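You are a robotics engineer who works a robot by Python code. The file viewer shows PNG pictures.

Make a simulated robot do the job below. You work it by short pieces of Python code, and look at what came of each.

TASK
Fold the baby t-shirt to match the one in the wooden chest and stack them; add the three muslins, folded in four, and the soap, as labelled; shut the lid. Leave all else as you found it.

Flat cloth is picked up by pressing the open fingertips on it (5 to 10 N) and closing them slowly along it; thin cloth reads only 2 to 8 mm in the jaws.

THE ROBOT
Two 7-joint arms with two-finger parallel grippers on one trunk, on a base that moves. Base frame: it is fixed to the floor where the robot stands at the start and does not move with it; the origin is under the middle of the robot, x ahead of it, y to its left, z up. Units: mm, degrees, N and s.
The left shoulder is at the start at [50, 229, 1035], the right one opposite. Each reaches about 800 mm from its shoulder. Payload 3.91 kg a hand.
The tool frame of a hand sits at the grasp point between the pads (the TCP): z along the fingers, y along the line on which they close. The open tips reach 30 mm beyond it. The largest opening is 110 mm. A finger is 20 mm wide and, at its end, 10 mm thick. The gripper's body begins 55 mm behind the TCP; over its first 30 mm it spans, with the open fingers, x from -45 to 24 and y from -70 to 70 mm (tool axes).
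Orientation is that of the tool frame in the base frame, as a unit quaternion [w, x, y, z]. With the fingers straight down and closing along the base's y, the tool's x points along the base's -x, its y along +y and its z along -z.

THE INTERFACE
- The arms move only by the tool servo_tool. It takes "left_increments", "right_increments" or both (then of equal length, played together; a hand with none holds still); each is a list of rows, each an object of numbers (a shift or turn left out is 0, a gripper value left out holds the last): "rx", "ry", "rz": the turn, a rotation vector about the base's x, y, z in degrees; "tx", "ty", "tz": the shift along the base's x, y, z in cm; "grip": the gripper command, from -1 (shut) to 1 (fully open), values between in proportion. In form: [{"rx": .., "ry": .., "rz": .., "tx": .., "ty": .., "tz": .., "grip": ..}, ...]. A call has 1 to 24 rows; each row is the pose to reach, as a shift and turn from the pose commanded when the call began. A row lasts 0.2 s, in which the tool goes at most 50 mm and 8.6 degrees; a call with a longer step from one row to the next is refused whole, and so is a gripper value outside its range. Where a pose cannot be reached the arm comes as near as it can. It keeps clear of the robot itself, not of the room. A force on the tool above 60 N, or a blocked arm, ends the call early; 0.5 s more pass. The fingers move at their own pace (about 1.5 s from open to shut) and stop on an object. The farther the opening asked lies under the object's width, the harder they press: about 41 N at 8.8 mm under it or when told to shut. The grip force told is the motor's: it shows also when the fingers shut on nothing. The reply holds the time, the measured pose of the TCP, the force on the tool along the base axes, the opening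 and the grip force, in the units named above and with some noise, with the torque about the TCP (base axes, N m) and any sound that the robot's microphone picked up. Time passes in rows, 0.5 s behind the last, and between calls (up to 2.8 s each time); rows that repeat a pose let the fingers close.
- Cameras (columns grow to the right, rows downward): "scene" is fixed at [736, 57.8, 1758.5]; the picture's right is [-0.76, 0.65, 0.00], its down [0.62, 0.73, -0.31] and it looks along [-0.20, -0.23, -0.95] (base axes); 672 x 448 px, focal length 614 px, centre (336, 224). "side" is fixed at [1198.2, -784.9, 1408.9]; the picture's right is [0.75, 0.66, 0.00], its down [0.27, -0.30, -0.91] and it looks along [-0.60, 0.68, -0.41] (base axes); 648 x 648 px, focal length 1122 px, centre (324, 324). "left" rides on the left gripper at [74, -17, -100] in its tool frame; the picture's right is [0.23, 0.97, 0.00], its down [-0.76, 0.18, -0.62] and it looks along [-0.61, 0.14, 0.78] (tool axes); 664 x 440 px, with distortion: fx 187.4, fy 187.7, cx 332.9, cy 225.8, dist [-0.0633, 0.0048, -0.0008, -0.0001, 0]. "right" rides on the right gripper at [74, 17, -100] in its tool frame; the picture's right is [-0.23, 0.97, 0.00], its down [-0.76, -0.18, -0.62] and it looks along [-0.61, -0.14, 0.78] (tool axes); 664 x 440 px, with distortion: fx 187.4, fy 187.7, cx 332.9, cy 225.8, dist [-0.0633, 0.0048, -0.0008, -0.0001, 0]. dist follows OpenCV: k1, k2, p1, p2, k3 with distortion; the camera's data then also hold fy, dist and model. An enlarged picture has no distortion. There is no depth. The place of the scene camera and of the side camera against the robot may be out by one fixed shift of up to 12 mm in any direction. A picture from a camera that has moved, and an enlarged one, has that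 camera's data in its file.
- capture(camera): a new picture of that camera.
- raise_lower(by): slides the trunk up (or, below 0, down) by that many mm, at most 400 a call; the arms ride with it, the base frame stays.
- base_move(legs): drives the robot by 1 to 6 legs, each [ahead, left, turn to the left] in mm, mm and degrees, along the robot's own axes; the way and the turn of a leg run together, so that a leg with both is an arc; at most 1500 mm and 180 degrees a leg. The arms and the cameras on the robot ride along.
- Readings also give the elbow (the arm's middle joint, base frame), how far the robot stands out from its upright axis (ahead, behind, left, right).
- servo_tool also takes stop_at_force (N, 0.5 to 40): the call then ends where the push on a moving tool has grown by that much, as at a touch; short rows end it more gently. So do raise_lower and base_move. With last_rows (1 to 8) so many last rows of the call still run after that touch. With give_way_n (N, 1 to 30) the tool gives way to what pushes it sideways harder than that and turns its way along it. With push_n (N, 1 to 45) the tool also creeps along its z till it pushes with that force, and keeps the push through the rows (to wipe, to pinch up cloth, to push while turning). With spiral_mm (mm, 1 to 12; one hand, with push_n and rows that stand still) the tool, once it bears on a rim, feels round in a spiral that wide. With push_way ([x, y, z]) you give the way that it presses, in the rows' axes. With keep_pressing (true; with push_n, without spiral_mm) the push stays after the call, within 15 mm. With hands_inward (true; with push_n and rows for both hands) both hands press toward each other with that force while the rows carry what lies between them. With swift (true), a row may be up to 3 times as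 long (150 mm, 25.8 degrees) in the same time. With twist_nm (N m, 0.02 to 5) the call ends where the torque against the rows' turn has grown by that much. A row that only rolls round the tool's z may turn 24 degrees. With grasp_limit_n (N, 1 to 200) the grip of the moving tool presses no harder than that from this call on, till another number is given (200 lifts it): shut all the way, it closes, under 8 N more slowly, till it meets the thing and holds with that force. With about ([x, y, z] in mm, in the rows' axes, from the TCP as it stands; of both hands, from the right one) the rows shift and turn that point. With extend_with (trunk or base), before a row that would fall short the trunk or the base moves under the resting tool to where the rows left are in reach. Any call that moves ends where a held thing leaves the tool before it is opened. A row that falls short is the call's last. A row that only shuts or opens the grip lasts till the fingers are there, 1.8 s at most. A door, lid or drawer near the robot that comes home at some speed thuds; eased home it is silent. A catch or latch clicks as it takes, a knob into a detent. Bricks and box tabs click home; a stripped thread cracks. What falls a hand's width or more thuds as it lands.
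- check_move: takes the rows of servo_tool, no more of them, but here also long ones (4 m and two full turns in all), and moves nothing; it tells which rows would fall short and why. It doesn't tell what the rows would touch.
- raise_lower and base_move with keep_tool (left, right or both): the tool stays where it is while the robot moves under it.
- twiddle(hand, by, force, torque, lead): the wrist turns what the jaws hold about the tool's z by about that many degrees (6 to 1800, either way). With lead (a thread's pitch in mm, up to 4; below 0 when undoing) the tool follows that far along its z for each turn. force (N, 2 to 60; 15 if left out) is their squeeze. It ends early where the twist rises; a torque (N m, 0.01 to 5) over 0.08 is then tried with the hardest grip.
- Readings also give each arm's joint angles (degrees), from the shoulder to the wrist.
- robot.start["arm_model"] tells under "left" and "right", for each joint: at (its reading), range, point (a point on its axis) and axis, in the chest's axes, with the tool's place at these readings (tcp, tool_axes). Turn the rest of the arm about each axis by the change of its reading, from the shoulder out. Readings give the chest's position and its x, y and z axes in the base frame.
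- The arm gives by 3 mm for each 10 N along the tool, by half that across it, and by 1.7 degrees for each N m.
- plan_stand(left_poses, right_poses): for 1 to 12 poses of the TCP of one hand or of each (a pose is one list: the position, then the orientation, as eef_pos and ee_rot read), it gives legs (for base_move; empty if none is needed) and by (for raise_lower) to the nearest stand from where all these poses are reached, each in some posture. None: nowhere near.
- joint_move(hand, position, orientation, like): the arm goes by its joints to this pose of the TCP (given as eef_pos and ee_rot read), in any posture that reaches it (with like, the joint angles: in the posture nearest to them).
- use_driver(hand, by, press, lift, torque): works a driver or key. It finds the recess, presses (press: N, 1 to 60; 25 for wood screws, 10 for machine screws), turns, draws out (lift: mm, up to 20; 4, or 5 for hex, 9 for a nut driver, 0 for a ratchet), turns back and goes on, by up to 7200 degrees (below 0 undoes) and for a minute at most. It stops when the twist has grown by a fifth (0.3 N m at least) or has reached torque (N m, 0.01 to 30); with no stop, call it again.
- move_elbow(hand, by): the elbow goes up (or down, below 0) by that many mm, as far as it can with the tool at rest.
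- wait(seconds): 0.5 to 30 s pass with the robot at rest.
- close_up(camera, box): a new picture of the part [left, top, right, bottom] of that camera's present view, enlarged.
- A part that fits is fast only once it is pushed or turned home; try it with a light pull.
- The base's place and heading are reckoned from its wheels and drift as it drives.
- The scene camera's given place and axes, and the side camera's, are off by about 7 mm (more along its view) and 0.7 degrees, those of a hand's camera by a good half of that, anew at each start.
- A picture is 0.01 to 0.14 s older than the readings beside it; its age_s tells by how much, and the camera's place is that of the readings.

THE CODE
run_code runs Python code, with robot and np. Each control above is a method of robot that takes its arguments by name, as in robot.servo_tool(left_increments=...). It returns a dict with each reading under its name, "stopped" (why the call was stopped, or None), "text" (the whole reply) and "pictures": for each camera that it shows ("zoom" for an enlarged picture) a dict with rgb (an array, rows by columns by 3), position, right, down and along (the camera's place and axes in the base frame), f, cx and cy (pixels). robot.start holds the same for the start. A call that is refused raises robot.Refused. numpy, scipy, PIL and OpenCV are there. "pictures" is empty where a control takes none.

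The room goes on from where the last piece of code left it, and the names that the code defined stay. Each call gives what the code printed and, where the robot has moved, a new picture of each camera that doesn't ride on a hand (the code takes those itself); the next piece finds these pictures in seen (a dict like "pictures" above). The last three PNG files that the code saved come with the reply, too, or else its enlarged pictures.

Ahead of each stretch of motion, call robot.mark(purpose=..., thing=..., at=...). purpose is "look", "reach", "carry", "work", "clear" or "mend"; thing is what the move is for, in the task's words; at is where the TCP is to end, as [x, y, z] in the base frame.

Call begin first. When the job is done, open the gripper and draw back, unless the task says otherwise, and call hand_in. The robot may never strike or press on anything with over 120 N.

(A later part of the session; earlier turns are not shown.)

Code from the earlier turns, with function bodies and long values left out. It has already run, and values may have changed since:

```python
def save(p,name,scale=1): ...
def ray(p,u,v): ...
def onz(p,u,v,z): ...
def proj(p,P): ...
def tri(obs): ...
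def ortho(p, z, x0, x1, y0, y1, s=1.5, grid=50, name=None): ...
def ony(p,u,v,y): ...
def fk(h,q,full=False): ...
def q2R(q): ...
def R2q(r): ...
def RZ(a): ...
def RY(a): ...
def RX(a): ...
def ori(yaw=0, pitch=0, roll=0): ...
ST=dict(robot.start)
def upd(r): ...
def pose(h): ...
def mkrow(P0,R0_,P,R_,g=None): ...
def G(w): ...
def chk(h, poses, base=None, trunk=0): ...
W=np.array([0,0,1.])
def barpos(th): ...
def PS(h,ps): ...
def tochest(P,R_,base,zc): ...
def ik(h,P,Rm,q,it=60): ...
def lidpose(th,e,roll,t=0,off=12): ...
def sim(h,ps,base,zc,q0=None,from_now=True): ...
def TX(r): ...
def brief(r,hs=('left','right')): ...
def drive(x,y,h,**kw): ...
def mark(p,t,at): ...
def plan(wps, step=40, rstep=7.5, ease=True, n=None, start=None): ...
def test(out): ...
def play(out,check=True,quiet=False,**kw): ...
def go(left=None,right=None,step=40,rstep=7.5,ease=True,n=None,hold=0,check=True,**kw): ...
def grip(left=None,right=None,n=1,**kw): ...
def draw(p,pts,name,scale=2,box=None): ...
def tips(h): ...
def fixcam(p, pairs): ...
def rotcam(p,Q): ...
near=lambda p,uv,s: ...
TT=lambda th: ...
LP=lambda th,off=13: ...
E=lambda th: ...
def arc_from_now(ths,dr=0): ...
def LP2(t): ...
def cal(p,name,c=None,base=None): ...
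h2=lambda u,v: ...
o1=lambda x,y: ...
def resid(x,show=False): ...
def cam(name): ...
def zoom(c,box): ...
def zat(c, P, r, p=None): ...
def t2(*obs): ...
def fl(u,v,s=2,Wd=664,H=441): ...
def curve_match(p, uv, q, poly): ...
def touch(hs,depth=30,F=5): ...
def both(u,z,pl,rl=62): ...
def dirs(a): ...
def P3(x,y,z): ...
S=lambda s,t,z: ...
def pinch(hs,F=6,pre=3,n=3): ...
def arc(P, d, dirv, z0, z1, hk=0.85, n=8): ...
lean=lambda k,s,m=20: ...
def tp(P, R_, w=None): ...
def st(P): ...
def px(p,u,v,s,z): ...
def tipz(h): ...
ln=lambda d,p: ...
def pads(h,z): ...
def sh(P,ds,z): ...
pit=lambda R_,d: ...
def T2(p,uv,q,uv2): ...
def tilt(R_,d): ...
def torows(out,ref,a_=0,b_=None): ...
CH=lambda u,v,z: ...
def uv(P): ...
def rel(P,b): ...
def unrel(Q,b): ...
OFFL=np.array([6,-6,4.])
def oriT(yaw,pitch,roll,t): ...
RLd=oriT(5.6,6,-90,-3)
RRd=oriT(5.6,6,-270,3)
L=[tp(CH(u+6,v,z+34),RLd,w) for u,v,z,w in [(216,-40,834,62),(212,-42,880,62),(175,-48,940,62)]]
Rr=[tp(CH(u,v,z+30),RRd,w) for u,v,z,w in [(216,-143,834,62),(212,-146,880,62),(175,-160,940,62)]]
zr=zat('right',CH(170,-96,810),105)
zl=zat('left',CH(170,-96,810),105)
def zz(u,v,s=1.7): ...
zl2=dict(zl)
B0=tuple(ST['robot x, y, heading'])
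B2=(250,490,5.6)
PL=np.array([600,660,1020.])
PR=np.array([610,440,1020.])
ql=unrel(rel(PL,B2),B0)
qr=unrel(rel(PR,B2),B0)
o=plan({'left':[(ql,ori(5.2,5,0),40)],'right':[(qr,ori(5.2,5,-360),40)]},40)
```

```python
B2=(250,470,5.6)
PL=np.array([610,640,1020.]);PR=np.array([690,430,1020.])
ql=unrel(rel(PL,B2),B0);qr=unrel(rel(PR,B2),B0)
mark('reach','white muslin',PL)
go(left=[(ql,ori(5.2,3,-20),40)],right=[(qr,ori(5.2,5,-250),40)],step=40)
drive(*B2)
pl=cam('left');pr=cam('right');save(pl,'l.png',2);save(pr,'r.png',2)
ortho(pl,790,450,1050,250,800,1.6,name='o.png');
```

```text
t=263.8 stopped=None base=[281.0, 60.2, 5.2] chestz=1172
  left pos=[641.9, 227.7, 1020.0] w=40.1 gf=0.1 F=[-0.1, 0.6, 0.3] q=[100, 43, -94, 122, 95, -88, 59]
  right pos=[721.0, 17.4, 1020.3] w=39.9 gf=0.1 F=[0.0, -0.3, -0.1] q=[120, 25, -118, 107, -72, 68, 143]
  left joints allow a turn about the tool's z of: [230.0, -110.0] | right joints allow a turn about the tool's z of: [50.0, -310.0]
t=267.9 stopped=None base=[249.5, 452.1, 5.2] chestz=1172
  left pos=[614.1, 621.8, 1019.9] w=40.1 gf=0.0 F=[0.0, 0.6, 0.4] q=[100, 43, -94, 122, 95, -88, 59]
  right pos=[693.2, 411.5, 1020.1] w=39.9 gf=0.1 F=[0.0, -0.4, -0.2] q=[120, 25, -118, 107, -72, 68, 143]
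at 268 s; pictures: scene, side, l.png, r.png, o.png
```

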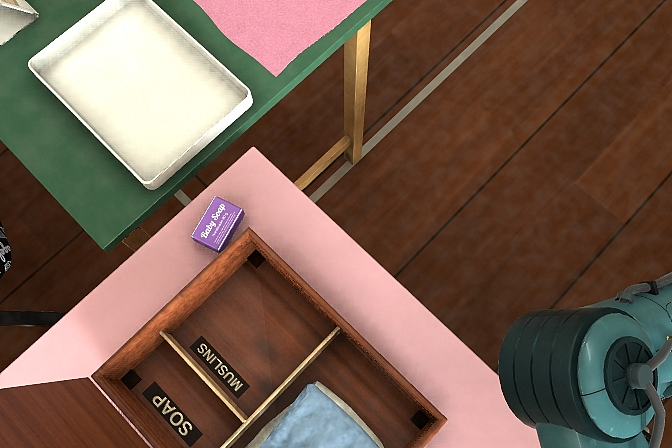

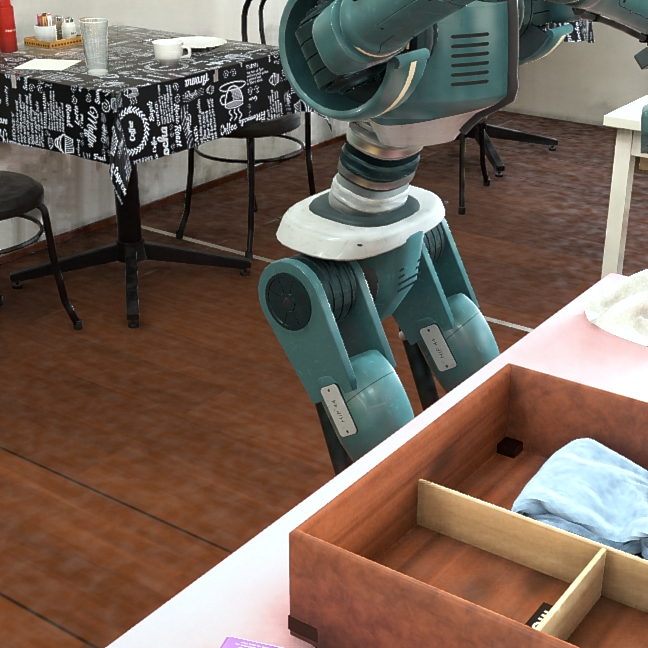

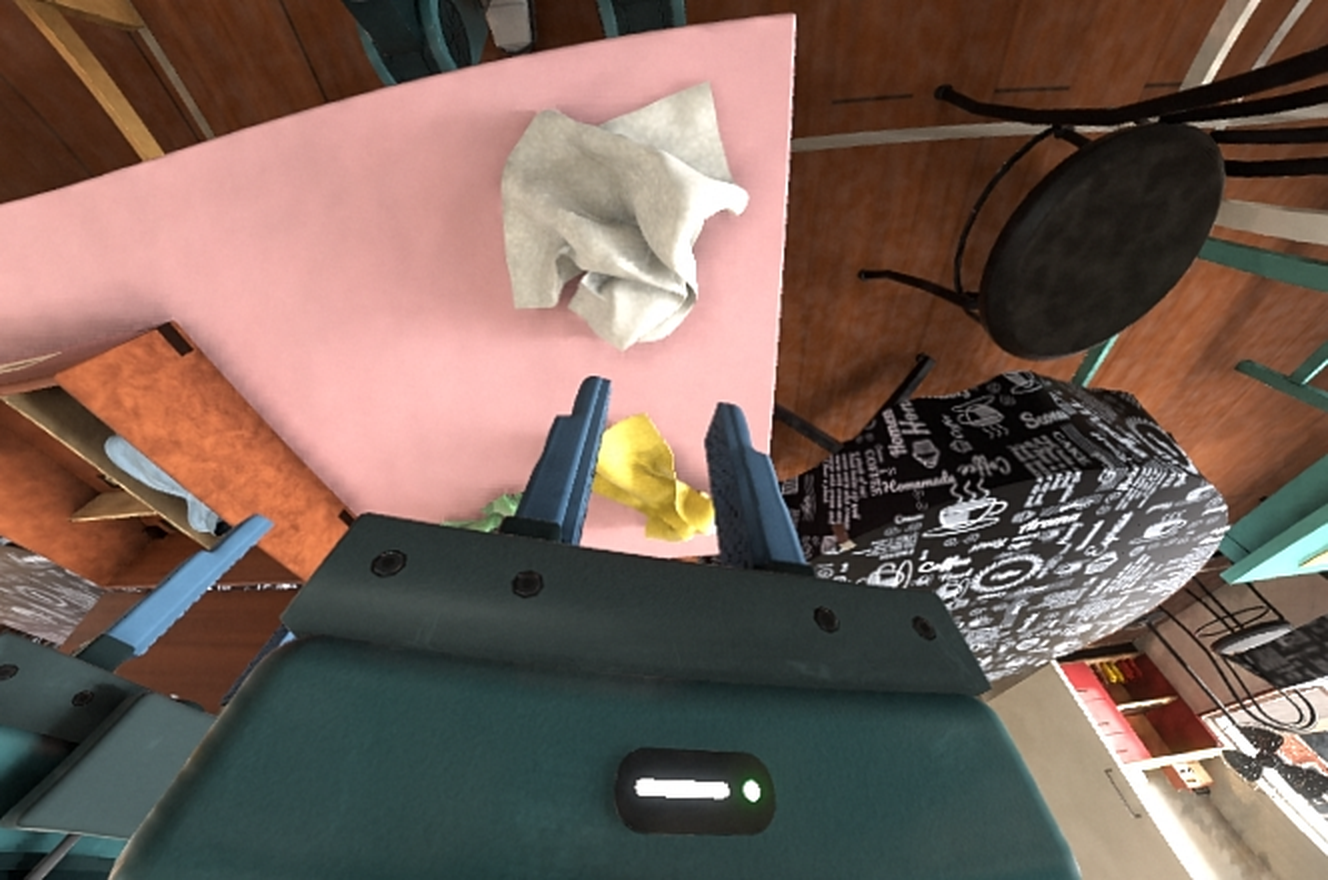

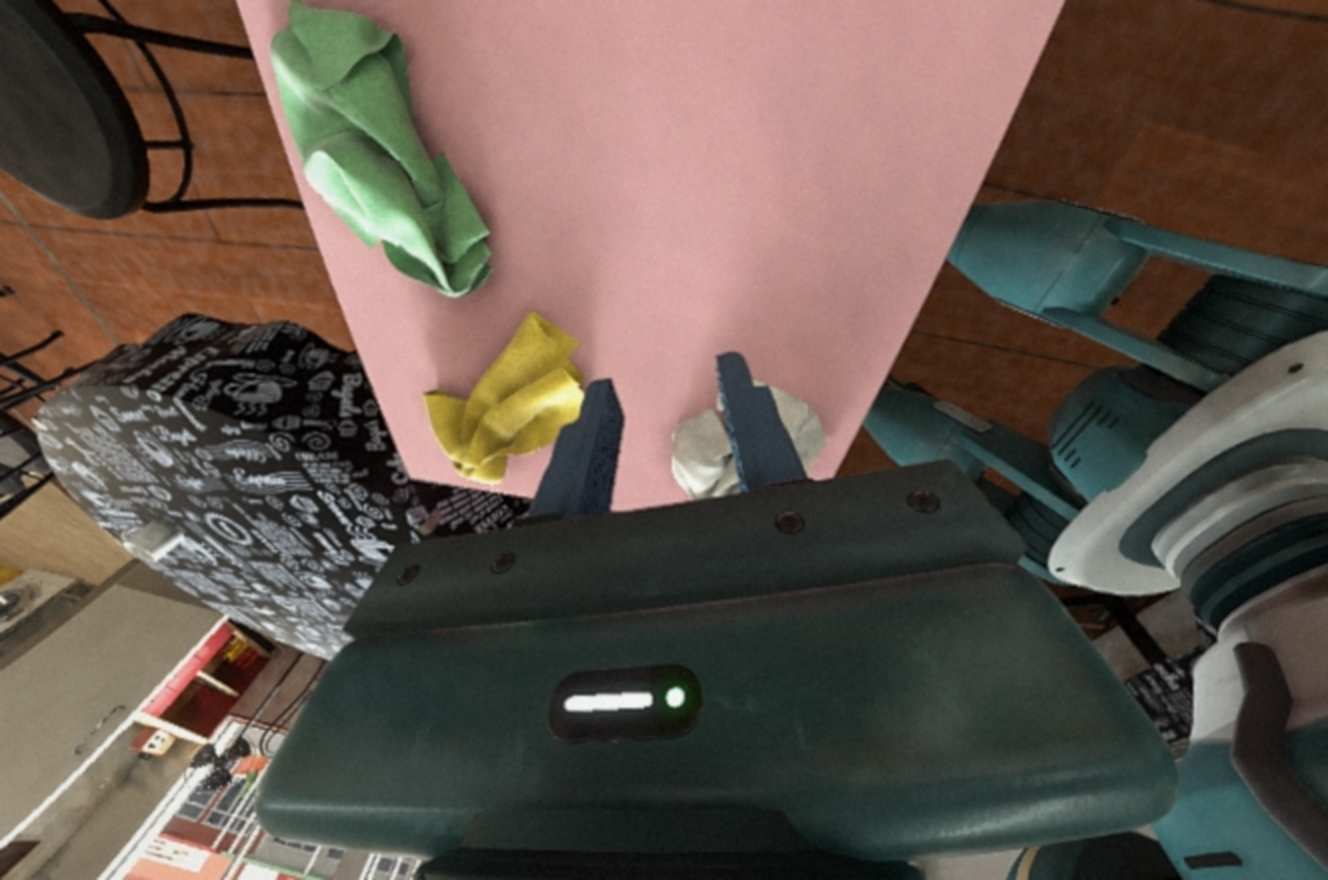

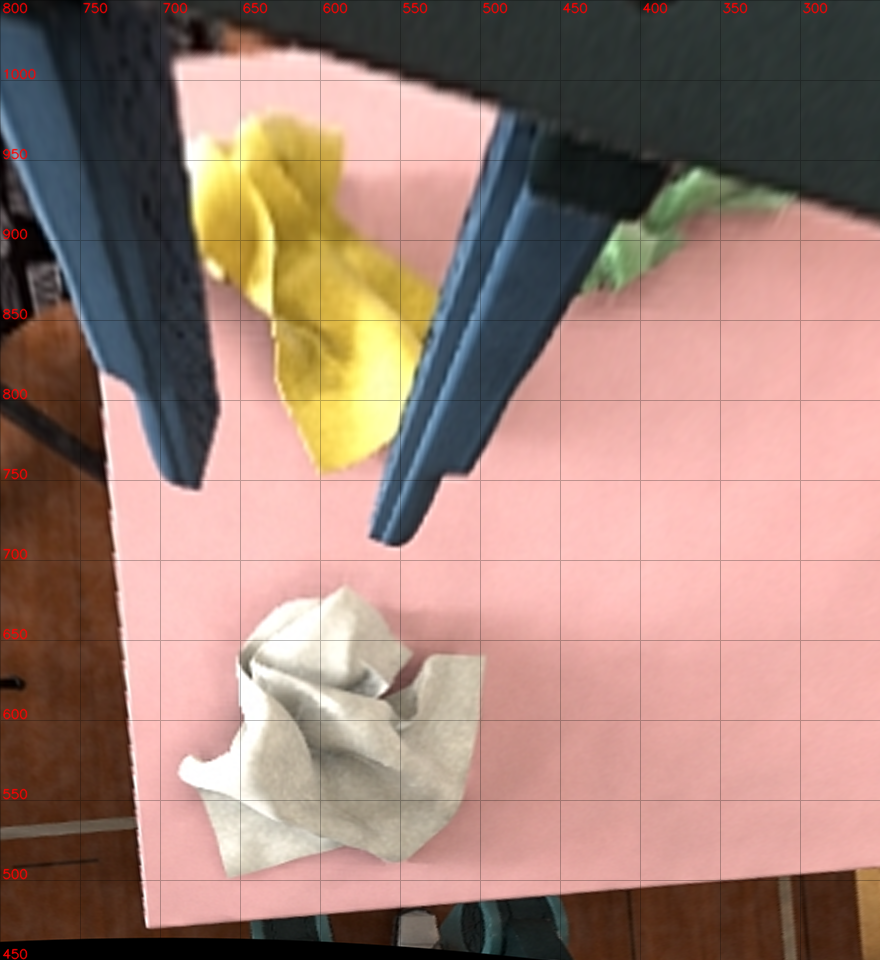

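```python
zl=zat('left',(595,595,795),100);save(zl,'zl.png',2)
zr=zat('right',(610,560,795),90);save(zr,'zr.png',1.5)
zs=zat('side',(570,580,795),110);save(zs,'sd.png',1.3)
```

```text
at 268 s; pictures: zl.png, zr.png, sd.png
```

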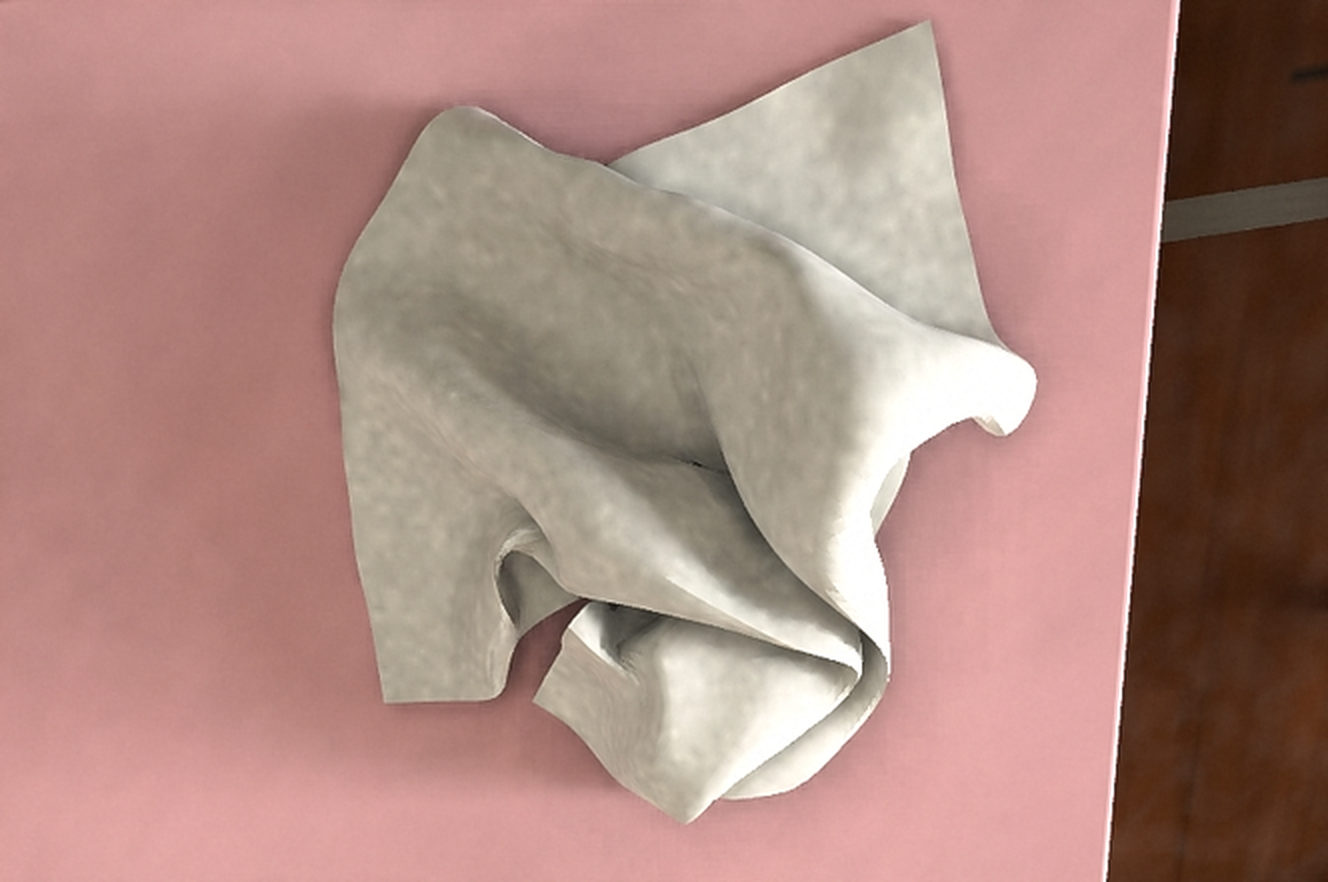

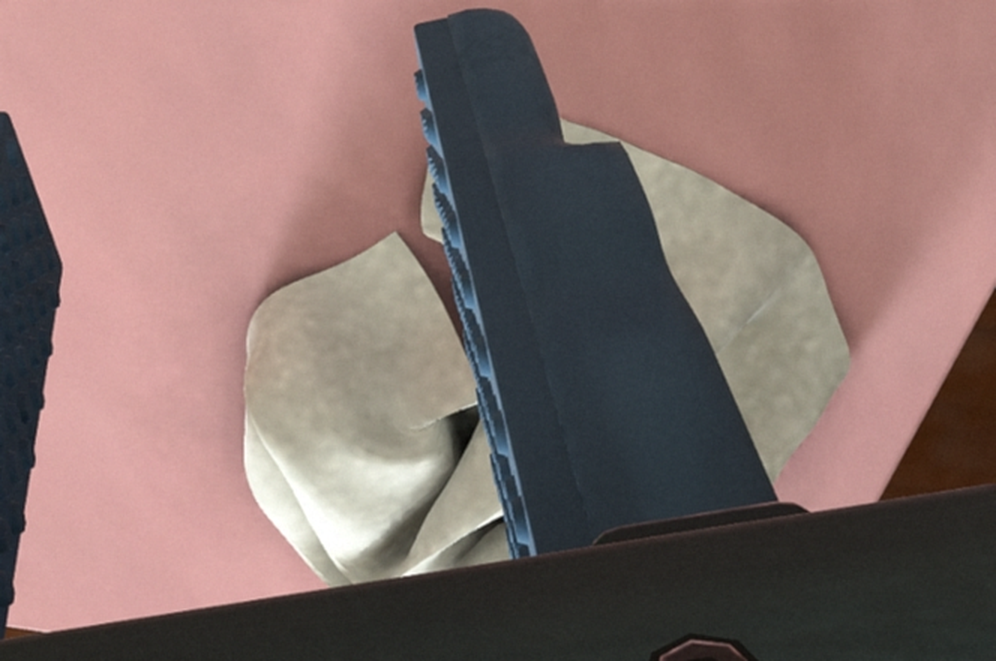

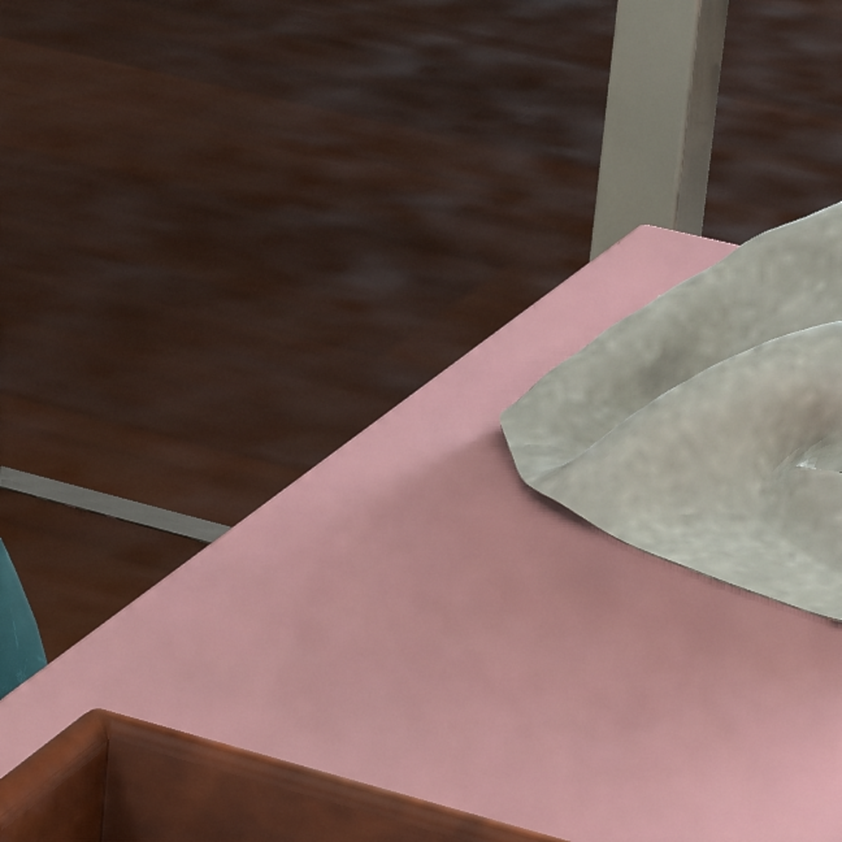

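```python
ZL=783;ZR=779.5
def zp(p,u,v,s,z): return px(p,u,v,s,z)
A=zp(zl,385,701,2,ZL);A1=zp(zl,358,565,2,ZL);A2=zp(zl,495,699,2,ZL)
Bc=zp(zl,930,20,2,ZL);B1_=zp(zl,740,108,2,ZL);B2_=zp(zl,960,205,2,ZL);Cc=zp(zl,534,700,2,ZL)
ang=lambda d: np.degrees(np.arctan2(d[1],d[0]))
print(A,ang(A1-A),ang(A2-A),Bc,ang(B1_-Bc),ang(B2_-Bc),Cc,'C by right',zp(zr,397,232,1.5,ZR))
def unit(deg): return RZ(deg).apply([1,0,0])
def spot(Cn,hem,body,w=26,inset=5,side=12): return np.r_[(Cn+unit(hem)*side+unit(body)*(inset+w/2))[:2],0]
hA=ang(A1-A);hB=ang(B1_-Bc)
sA=spot(A-OFFL,hA,hA-90);sB=spot(Bc,hB,hB+90);print(sA,sB)
# closing direction = body direction; final roll -270 (right) and -90 (left) at body direction 0
RA=ori(hA-90,0,-270);RB=ori(hB+90,0,-90);print(hA-90,hB+90)
o=plan({'left':[(sB+W*930,RB,26),(sB+W*860,RB,26),(sB+W*815,RB,26)],'right':[(sA+W*930,RA,26),(sA+W*856,RA,26),(sA+W*811,RA,26)]},40)
print(test(o))
```

```text
[643.12979113 494.40038414 783.        ] 174.15742116078079 88.78727277769953 [500.6503729 658.8349155 783.       ] -73.73534466273902 15.516399082122312 [644.64682672 541.05582578 783.        ] C by right [638.98302278 543.6274065  779.5       ]
[627.02444802 519.52842744   0.        ] [521.29087619 652.3565188    0.        ]
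84.15742116078079 16.264655337260976
every row is in reach
at 268 s; pictures: scene, side
```

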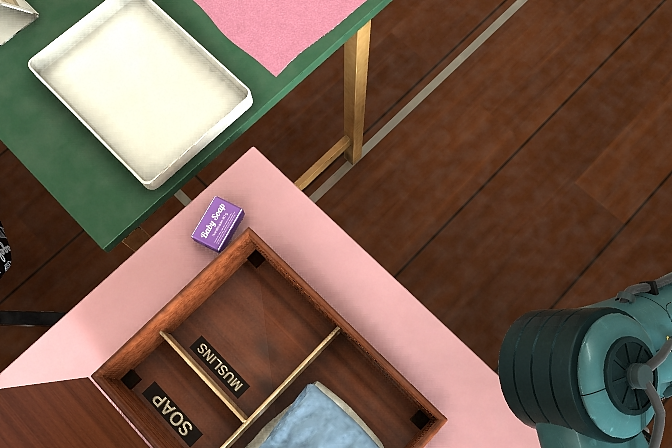

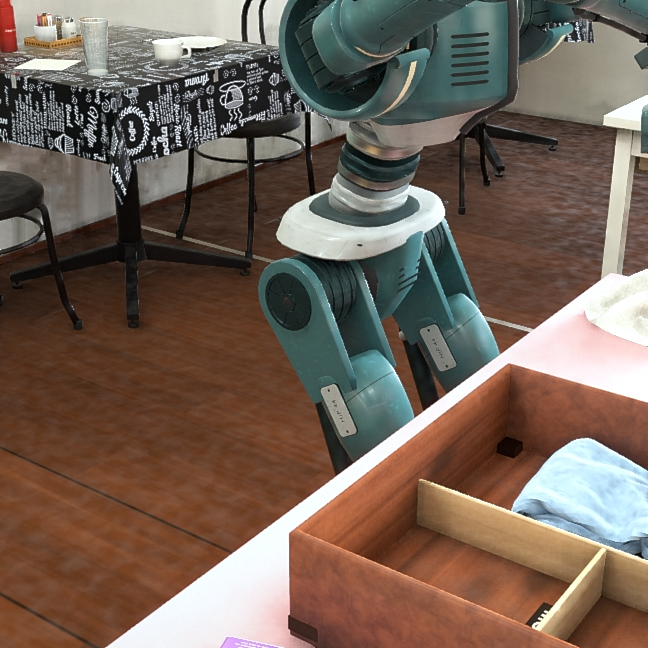

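```python
mark('reach','white muslin',sA+W*811)
go(left=[(sB+W*900,RB,26),(sB+W*850,RB,26)],right=[(sA+W*896,RA,26),(sA+W*846,RA,26)],step=40)
def look(h,z,r=55,name=None,s=1.5):
    T=tipz(h);p=zat(h,(T[0],T[1],z),r);draw(p,pads(h,z),name or h[0]+'.png',s);return p
zl=look('left',ZL);zr=look('right',ZR)
```

```text
t=270.5 stopped=None base=[249.5, 452.3, 5.2] chestz=1173
  left pos=[521.5, 653.2, 849.3] w=26.2 gf=0.0 F=[-0.3, 0.3, 0.0] q=[80, 51, -112, 134, 64, -74, 9]
  right pos=[627.0, 520.3, 845.5] w=25.8 gf=0.0 F=[-0.3, -0.3, -0.2] q=[96, 2, -122, 95, -86, 58, 101]
  left joints allow a turn about the tool's z of: [190.0, -170.0] | right joints allow a turn about the tool's z of: [70.0, -270.0]
at 271 s; pictures: scene, side, l.png, r.png
```

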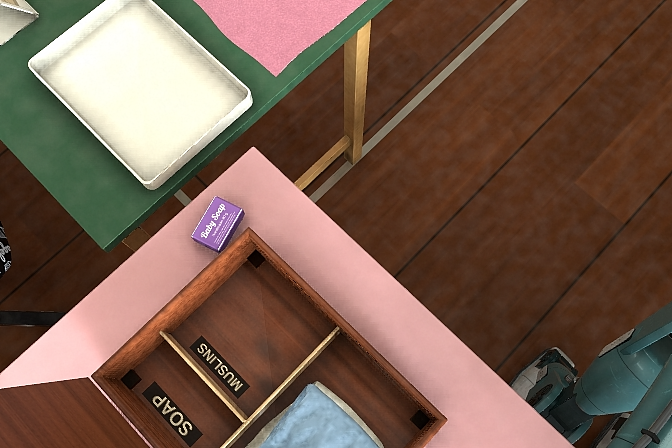

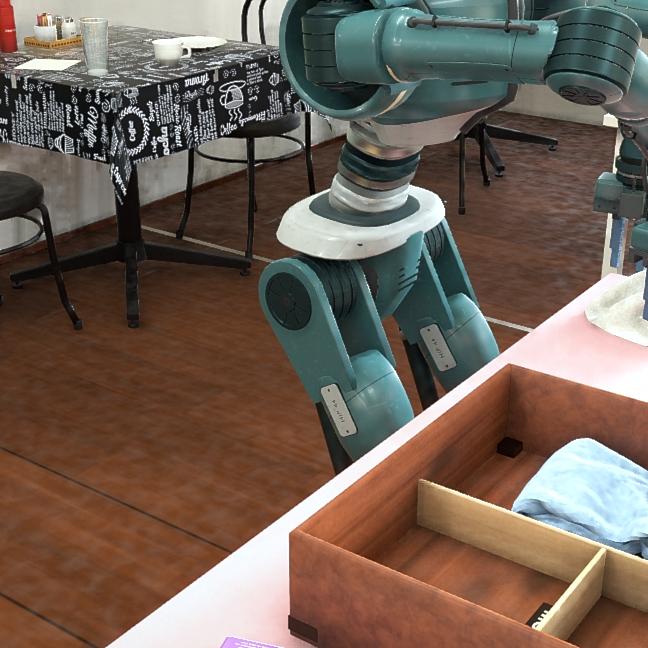

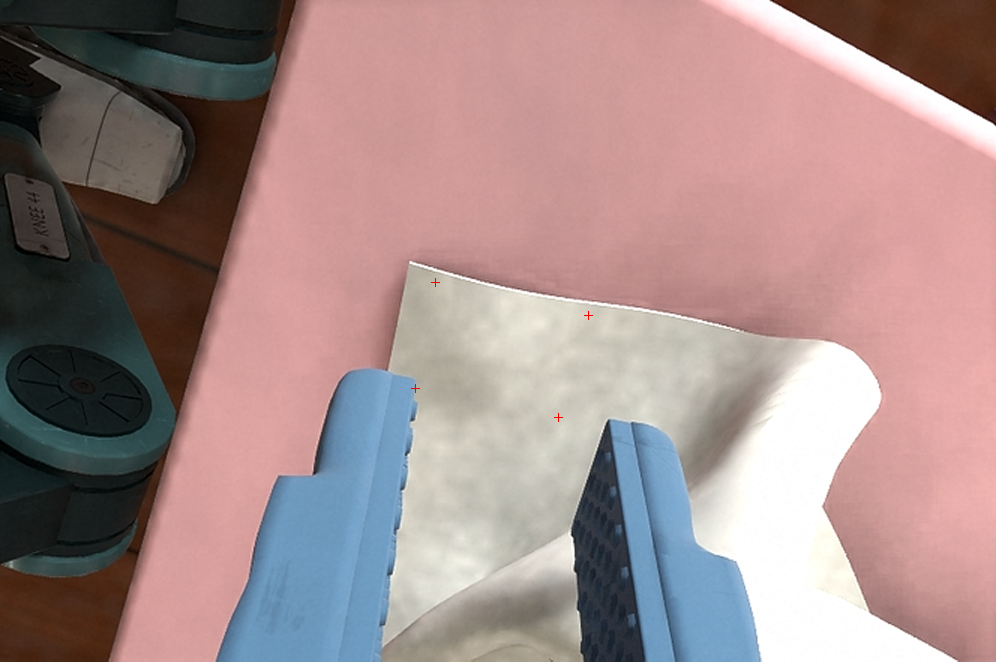

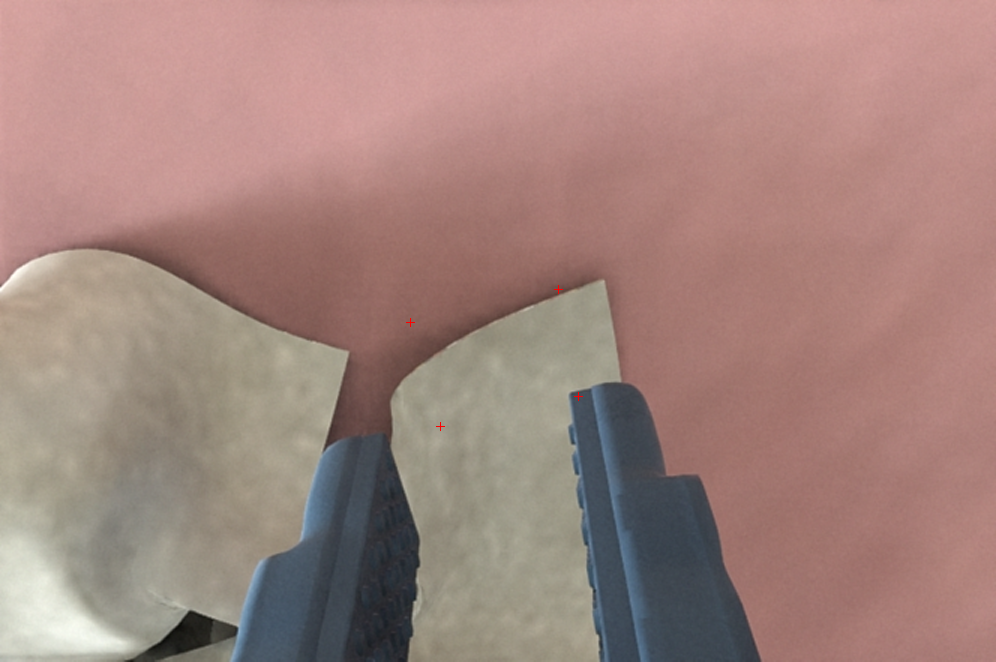

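```python
pl2=dict(pl);pl2['position']=pl['position']-OFFL
print(A2, tri([(pl2,*proj(pl,A2)),(zr,*zz(398,385,1.5))]), tri([(pl2,*proj(pl,A)),(zr,*zz(603,280,1.5))]))
print(px(zr,603,280,1.5,ZR+1),px(zr,621,380,1.5,ZR+1))
z2=zat('right',(630,530,790),28);save(z2,'zr.png',1.5)
z3=zat('left',(600,540,800),50);save(z3,'zl.png',1.5)
```

```text
[643.86062918 528.92396166 783.        ] (array([633.2, 537. , 790. ]), [1.4, 1.4]) (array([635.8, 500. , 781. ]), [1.3, 1.3])
[634.88457694 498.83682591 780.5       ] [616.66424708 500.26456208 780.5       ]
at 271 s; pictures: zr.png, zl.png
```

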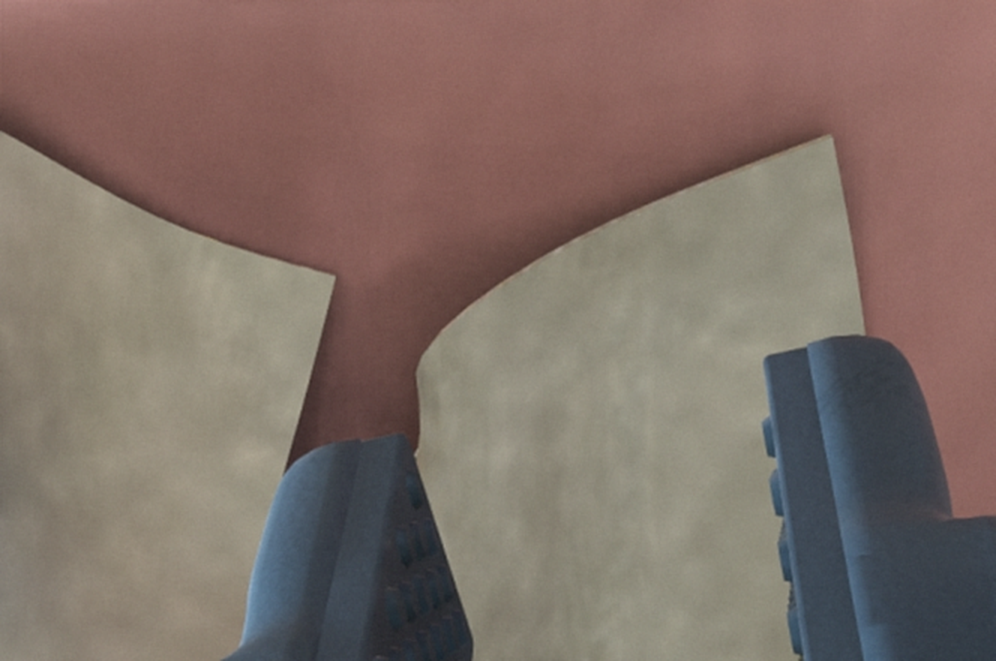

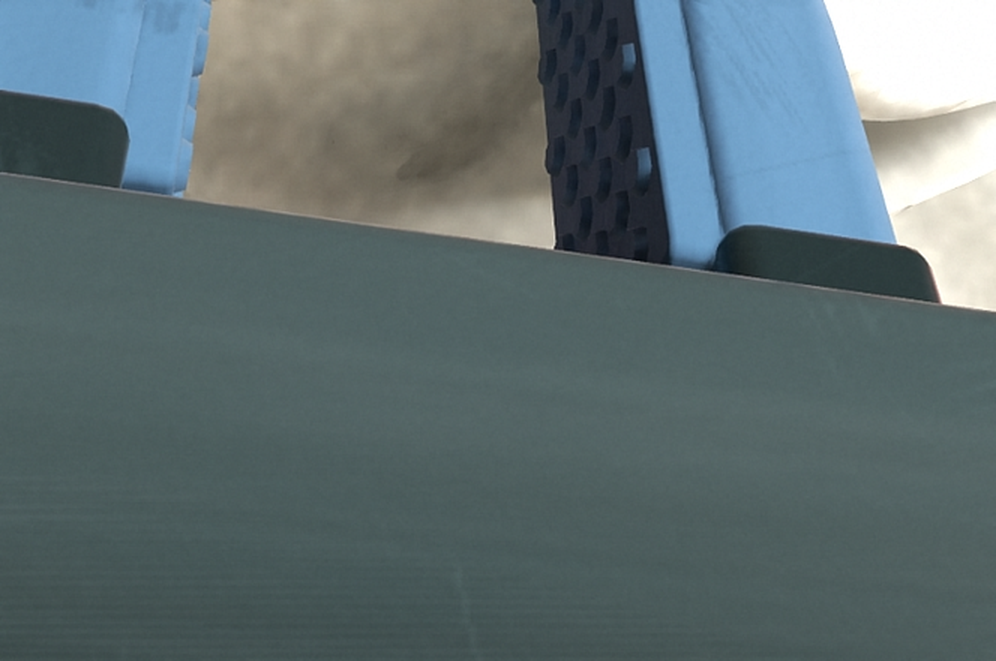

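```python
sA=spot(np.array([635,499,0]),175,85,w=22,inset=4.5)
go(left=[(sB+W*821,RB,26)],right=[(sA+W*817,RA,22)],step=20)
mark('work','white muslin',sA+W*811)
pinch(['left','right'],F=7,pre=4,n=3)
zl=look('left',ZL);zr=look('right',ZR)
```

```text
t=271.5 stopped=None base=[249.5, 452.3, 5.2] chestz=1173
  left pos=[521.2, 651.8, 822.0] w=26.2 gf=0.1 F=[0.0, 0.5, -0.1] q=[76, 50, -113, 131, 60, -72, 9]
  right pos=[624.6, 514.9, 817.4] w=21.8 gf=0.1 F=[-0.1, -0.4, 0.0] q=[92, 2, -124, 94, -89, 56, 102]
  left joints allow a turn about the tool's z of: [190.0, -170.0] | right joints allow a turn about the tool's z of: [70.0, -270.0]
t=278.3 stopped=None base=[249.5, 452.3, 5.2] chestz=1173
  left pos=[521.4, 651.9, 812.6] w=0.0 gf=14.8 F=[0.1, 2.1, 7.5] q=[75, 49, -113, 130, 59, -71, 9]
  right pos=[625.0, 515.2, 810.4] w=0.0 gf=21.3 F=[-0.4, -1.6, 6.9] q=[92, 2, -124, 93, -90, 55, 102]
  left joints allow a turn about the tool's z of: [190.0, -210.0] | right joints allow a turn about the tool's z of: [70.0, -270.0]
at 278 s; pictures: scene, side, l.png, r.png
```

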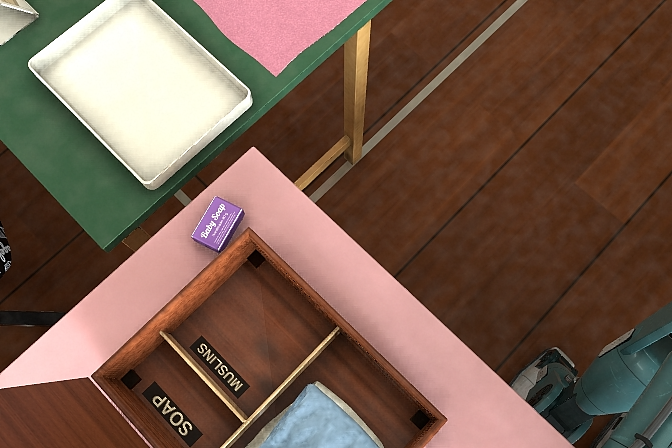

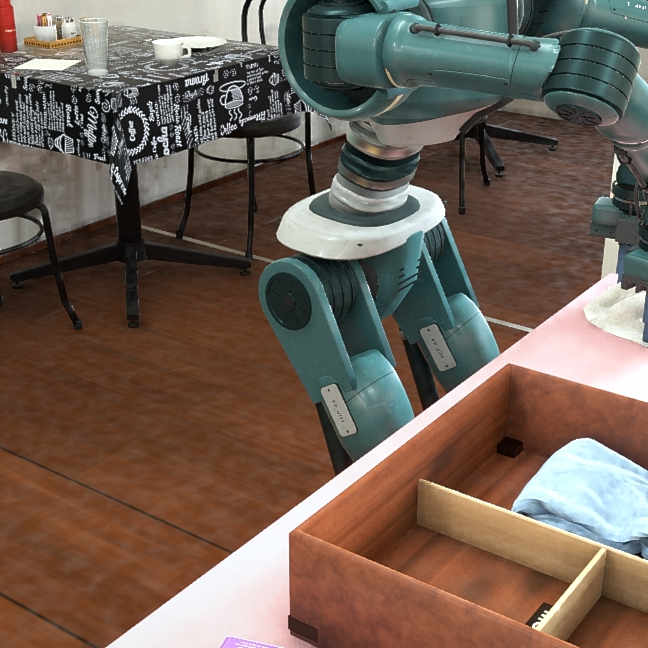

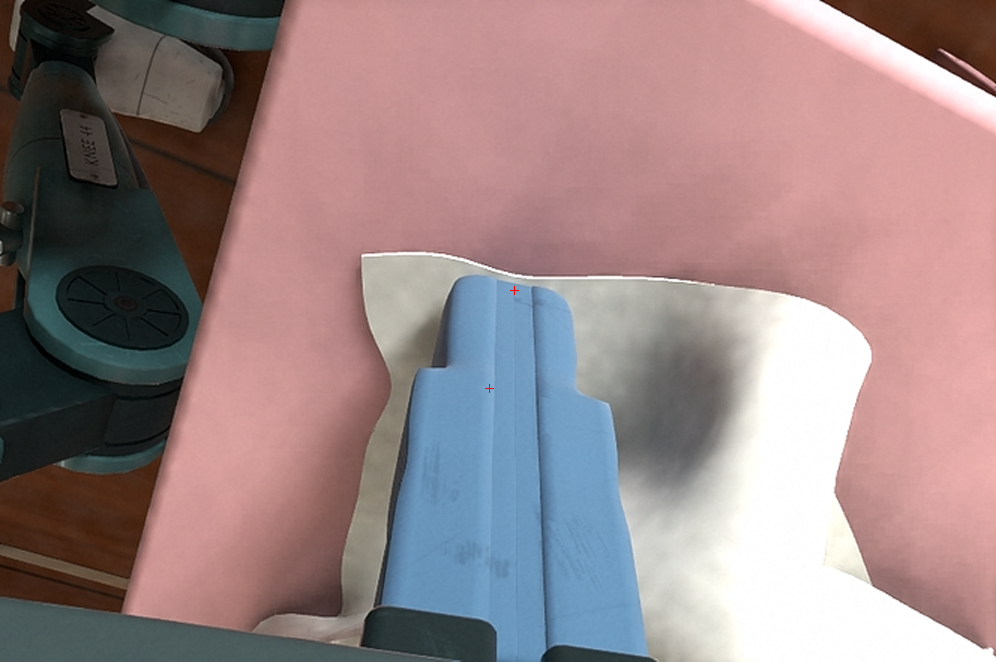

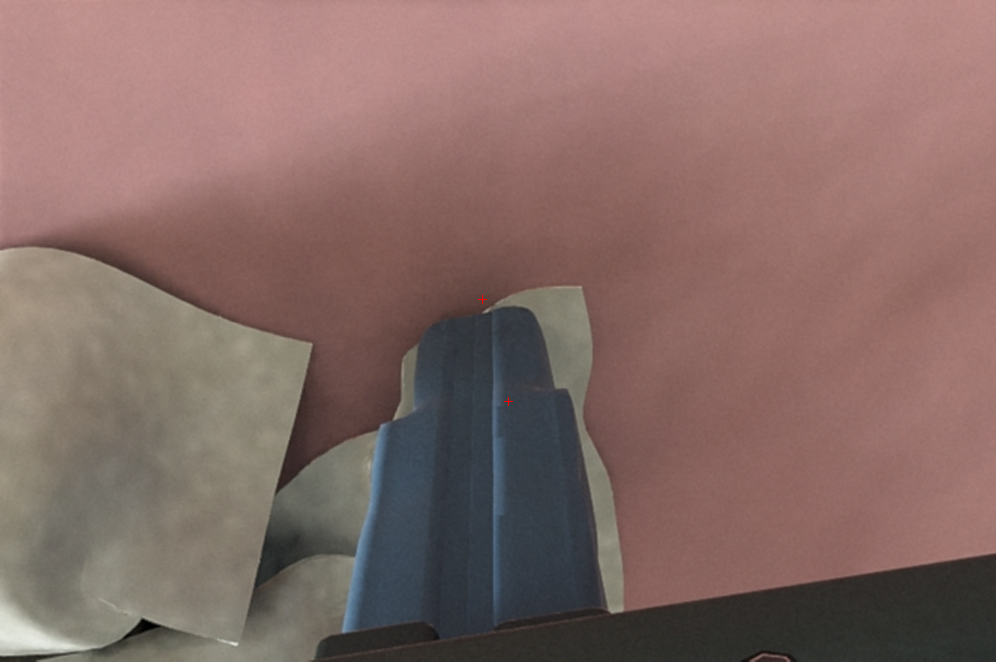

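```python
print(px(zl,362,255,1.5,ZL+2),px(zl,342,590,1.5,ZL),px(zr,582,288,1.5,ZR+2),px(zr,622,600,1.5,ZR))
bB=unit(hB+90);bA=unit(85)
mark('mend','white muslin',sA+W*811)
sB2=sB-bB*16;sA2=sA-bA*12
go(left=[(sB+W*828,RB,10),(sB2+W*840,RB,42)],right=[(sA+W*826,RA,10),(sA2+W*838,RA,40)],step=12,hold=1)
zl=look('left',ZL);zr=look('right',ZR)
```

```text
[494.37891005 656.45386166 785.        ] [521.82993039 580.84874842 783.        ] [632.38922861 498.16054113 781.5       ] [559.77697444 508.78558151 779.5       ]
t=279.7 stopped=None base=[249.5, 452.3, 5.2] chestz=1173
  left pos=[505.2, 647.7, 837.7] w=42.2 gf=0.1 F=[-0.2, 0.2, 0.1] q=[77, 50, -112, 135, 60, -75, 12]
  right pos=[623.1, 503.2, 835.4] w=39.9 gf=0.0 F=[-0.2, -0.3, -0.3] q=[95, 4, -123, 98, -90, 57, 103]
  left joints allow a turn about the tool's z of: [200.0, -170.0] | right joints allow a turn about the tool's z of: [70.0, -270.0]
at 280 s; pictures: scene, side, l.png, r.png
```

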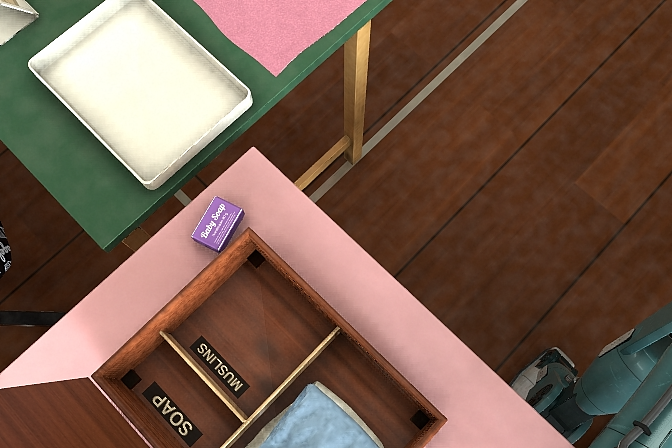

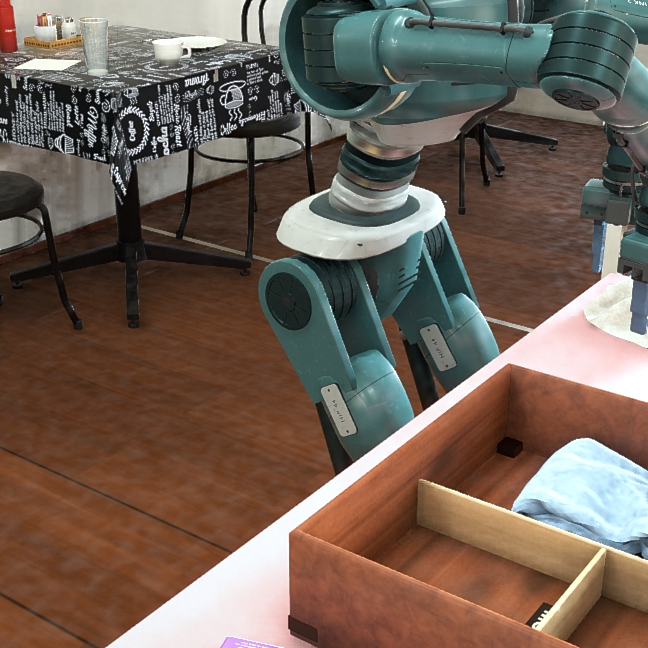

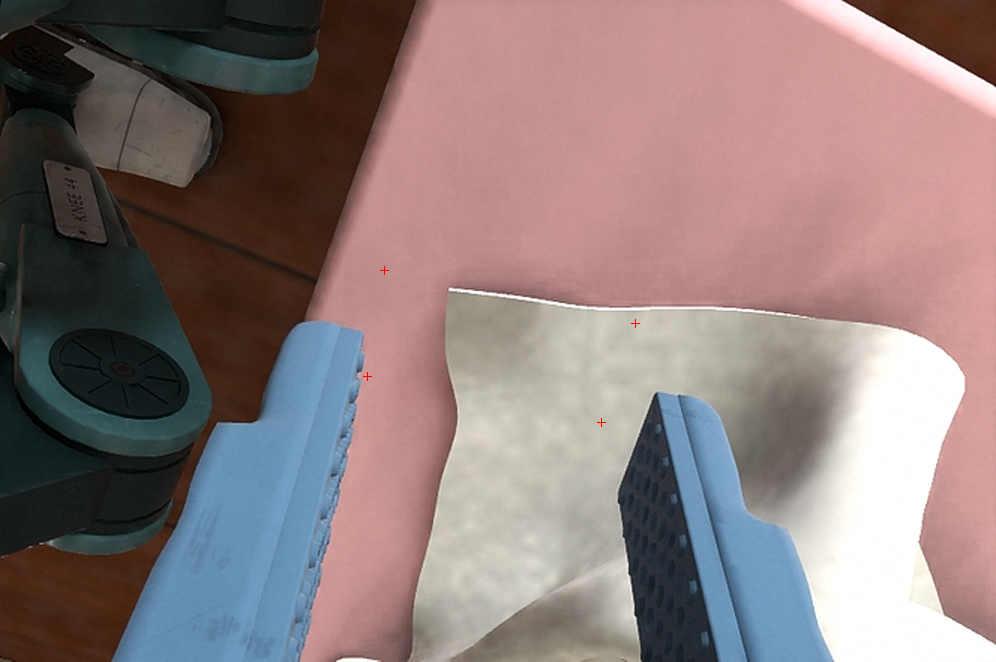

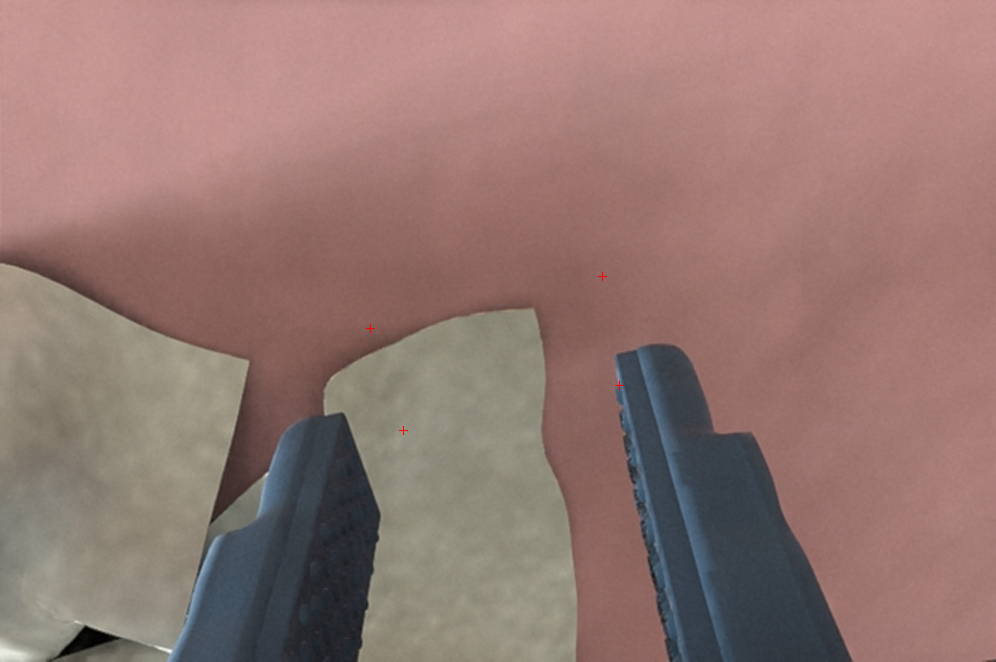

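```python
sB3=sB2+bB*6+unit(hB)*1;sA3=sA2+bA*4+unit(175)*3
go(left=[(sB3+W*818,RB,42)],right=[(sA3+W*816,RA,40)],step=20)
mark('work','white muslin',sA3+W*811)
pinch(['left','right'],F=7,pre=3,n=4)
zl=look('left',ZL);zr=look('right',ZR)
```

```text
t=280.7 stopped=None base=[249.5, 452.3, 5.2] chestz=1173
  left pos=[512.3, 648.8, 818.1] w=42.2 gf=0.0 F=[-0.5, 0.4, 0.1] q=[75, 50, -113, 132, 59, -72, 10]
  right pos=[619.9, 507.9, 815.5] w=39.9 gf=0.0 F=[-0.2, -0.3, -0.2] q=[92, 3, -124, 96, -91, 56, 103]
  left joints allow a turn about the tool's z of: [200.0, -170.0] | right joints allow a turn about the tool's z of: [70.0, -270.0]
t=292.7 stopped=None base=[249.5, 452.3, 5.2] chestz=1173
  left pos=[512.6, 648.3, 812.6] w=2.3 gf=4.8 F=[-0.2, 1.6, 7.6] q=[74, 49, -113, 131, 58, -72, 10]
  right pos=[620.2, 509.3, 810.8] w=2.3 gf=6.5 F=[-0.3, 0.5, 6.6] q=[92, 3, -124, 95, -91, 56, 103]
  left joints allow a turn about the tool's z of: [200.0, -210.0] | right joints allow a turn about the tool's z of: [70.0, -270.0]
at 293 s; pictures: scene, side, l.png, r.png
```

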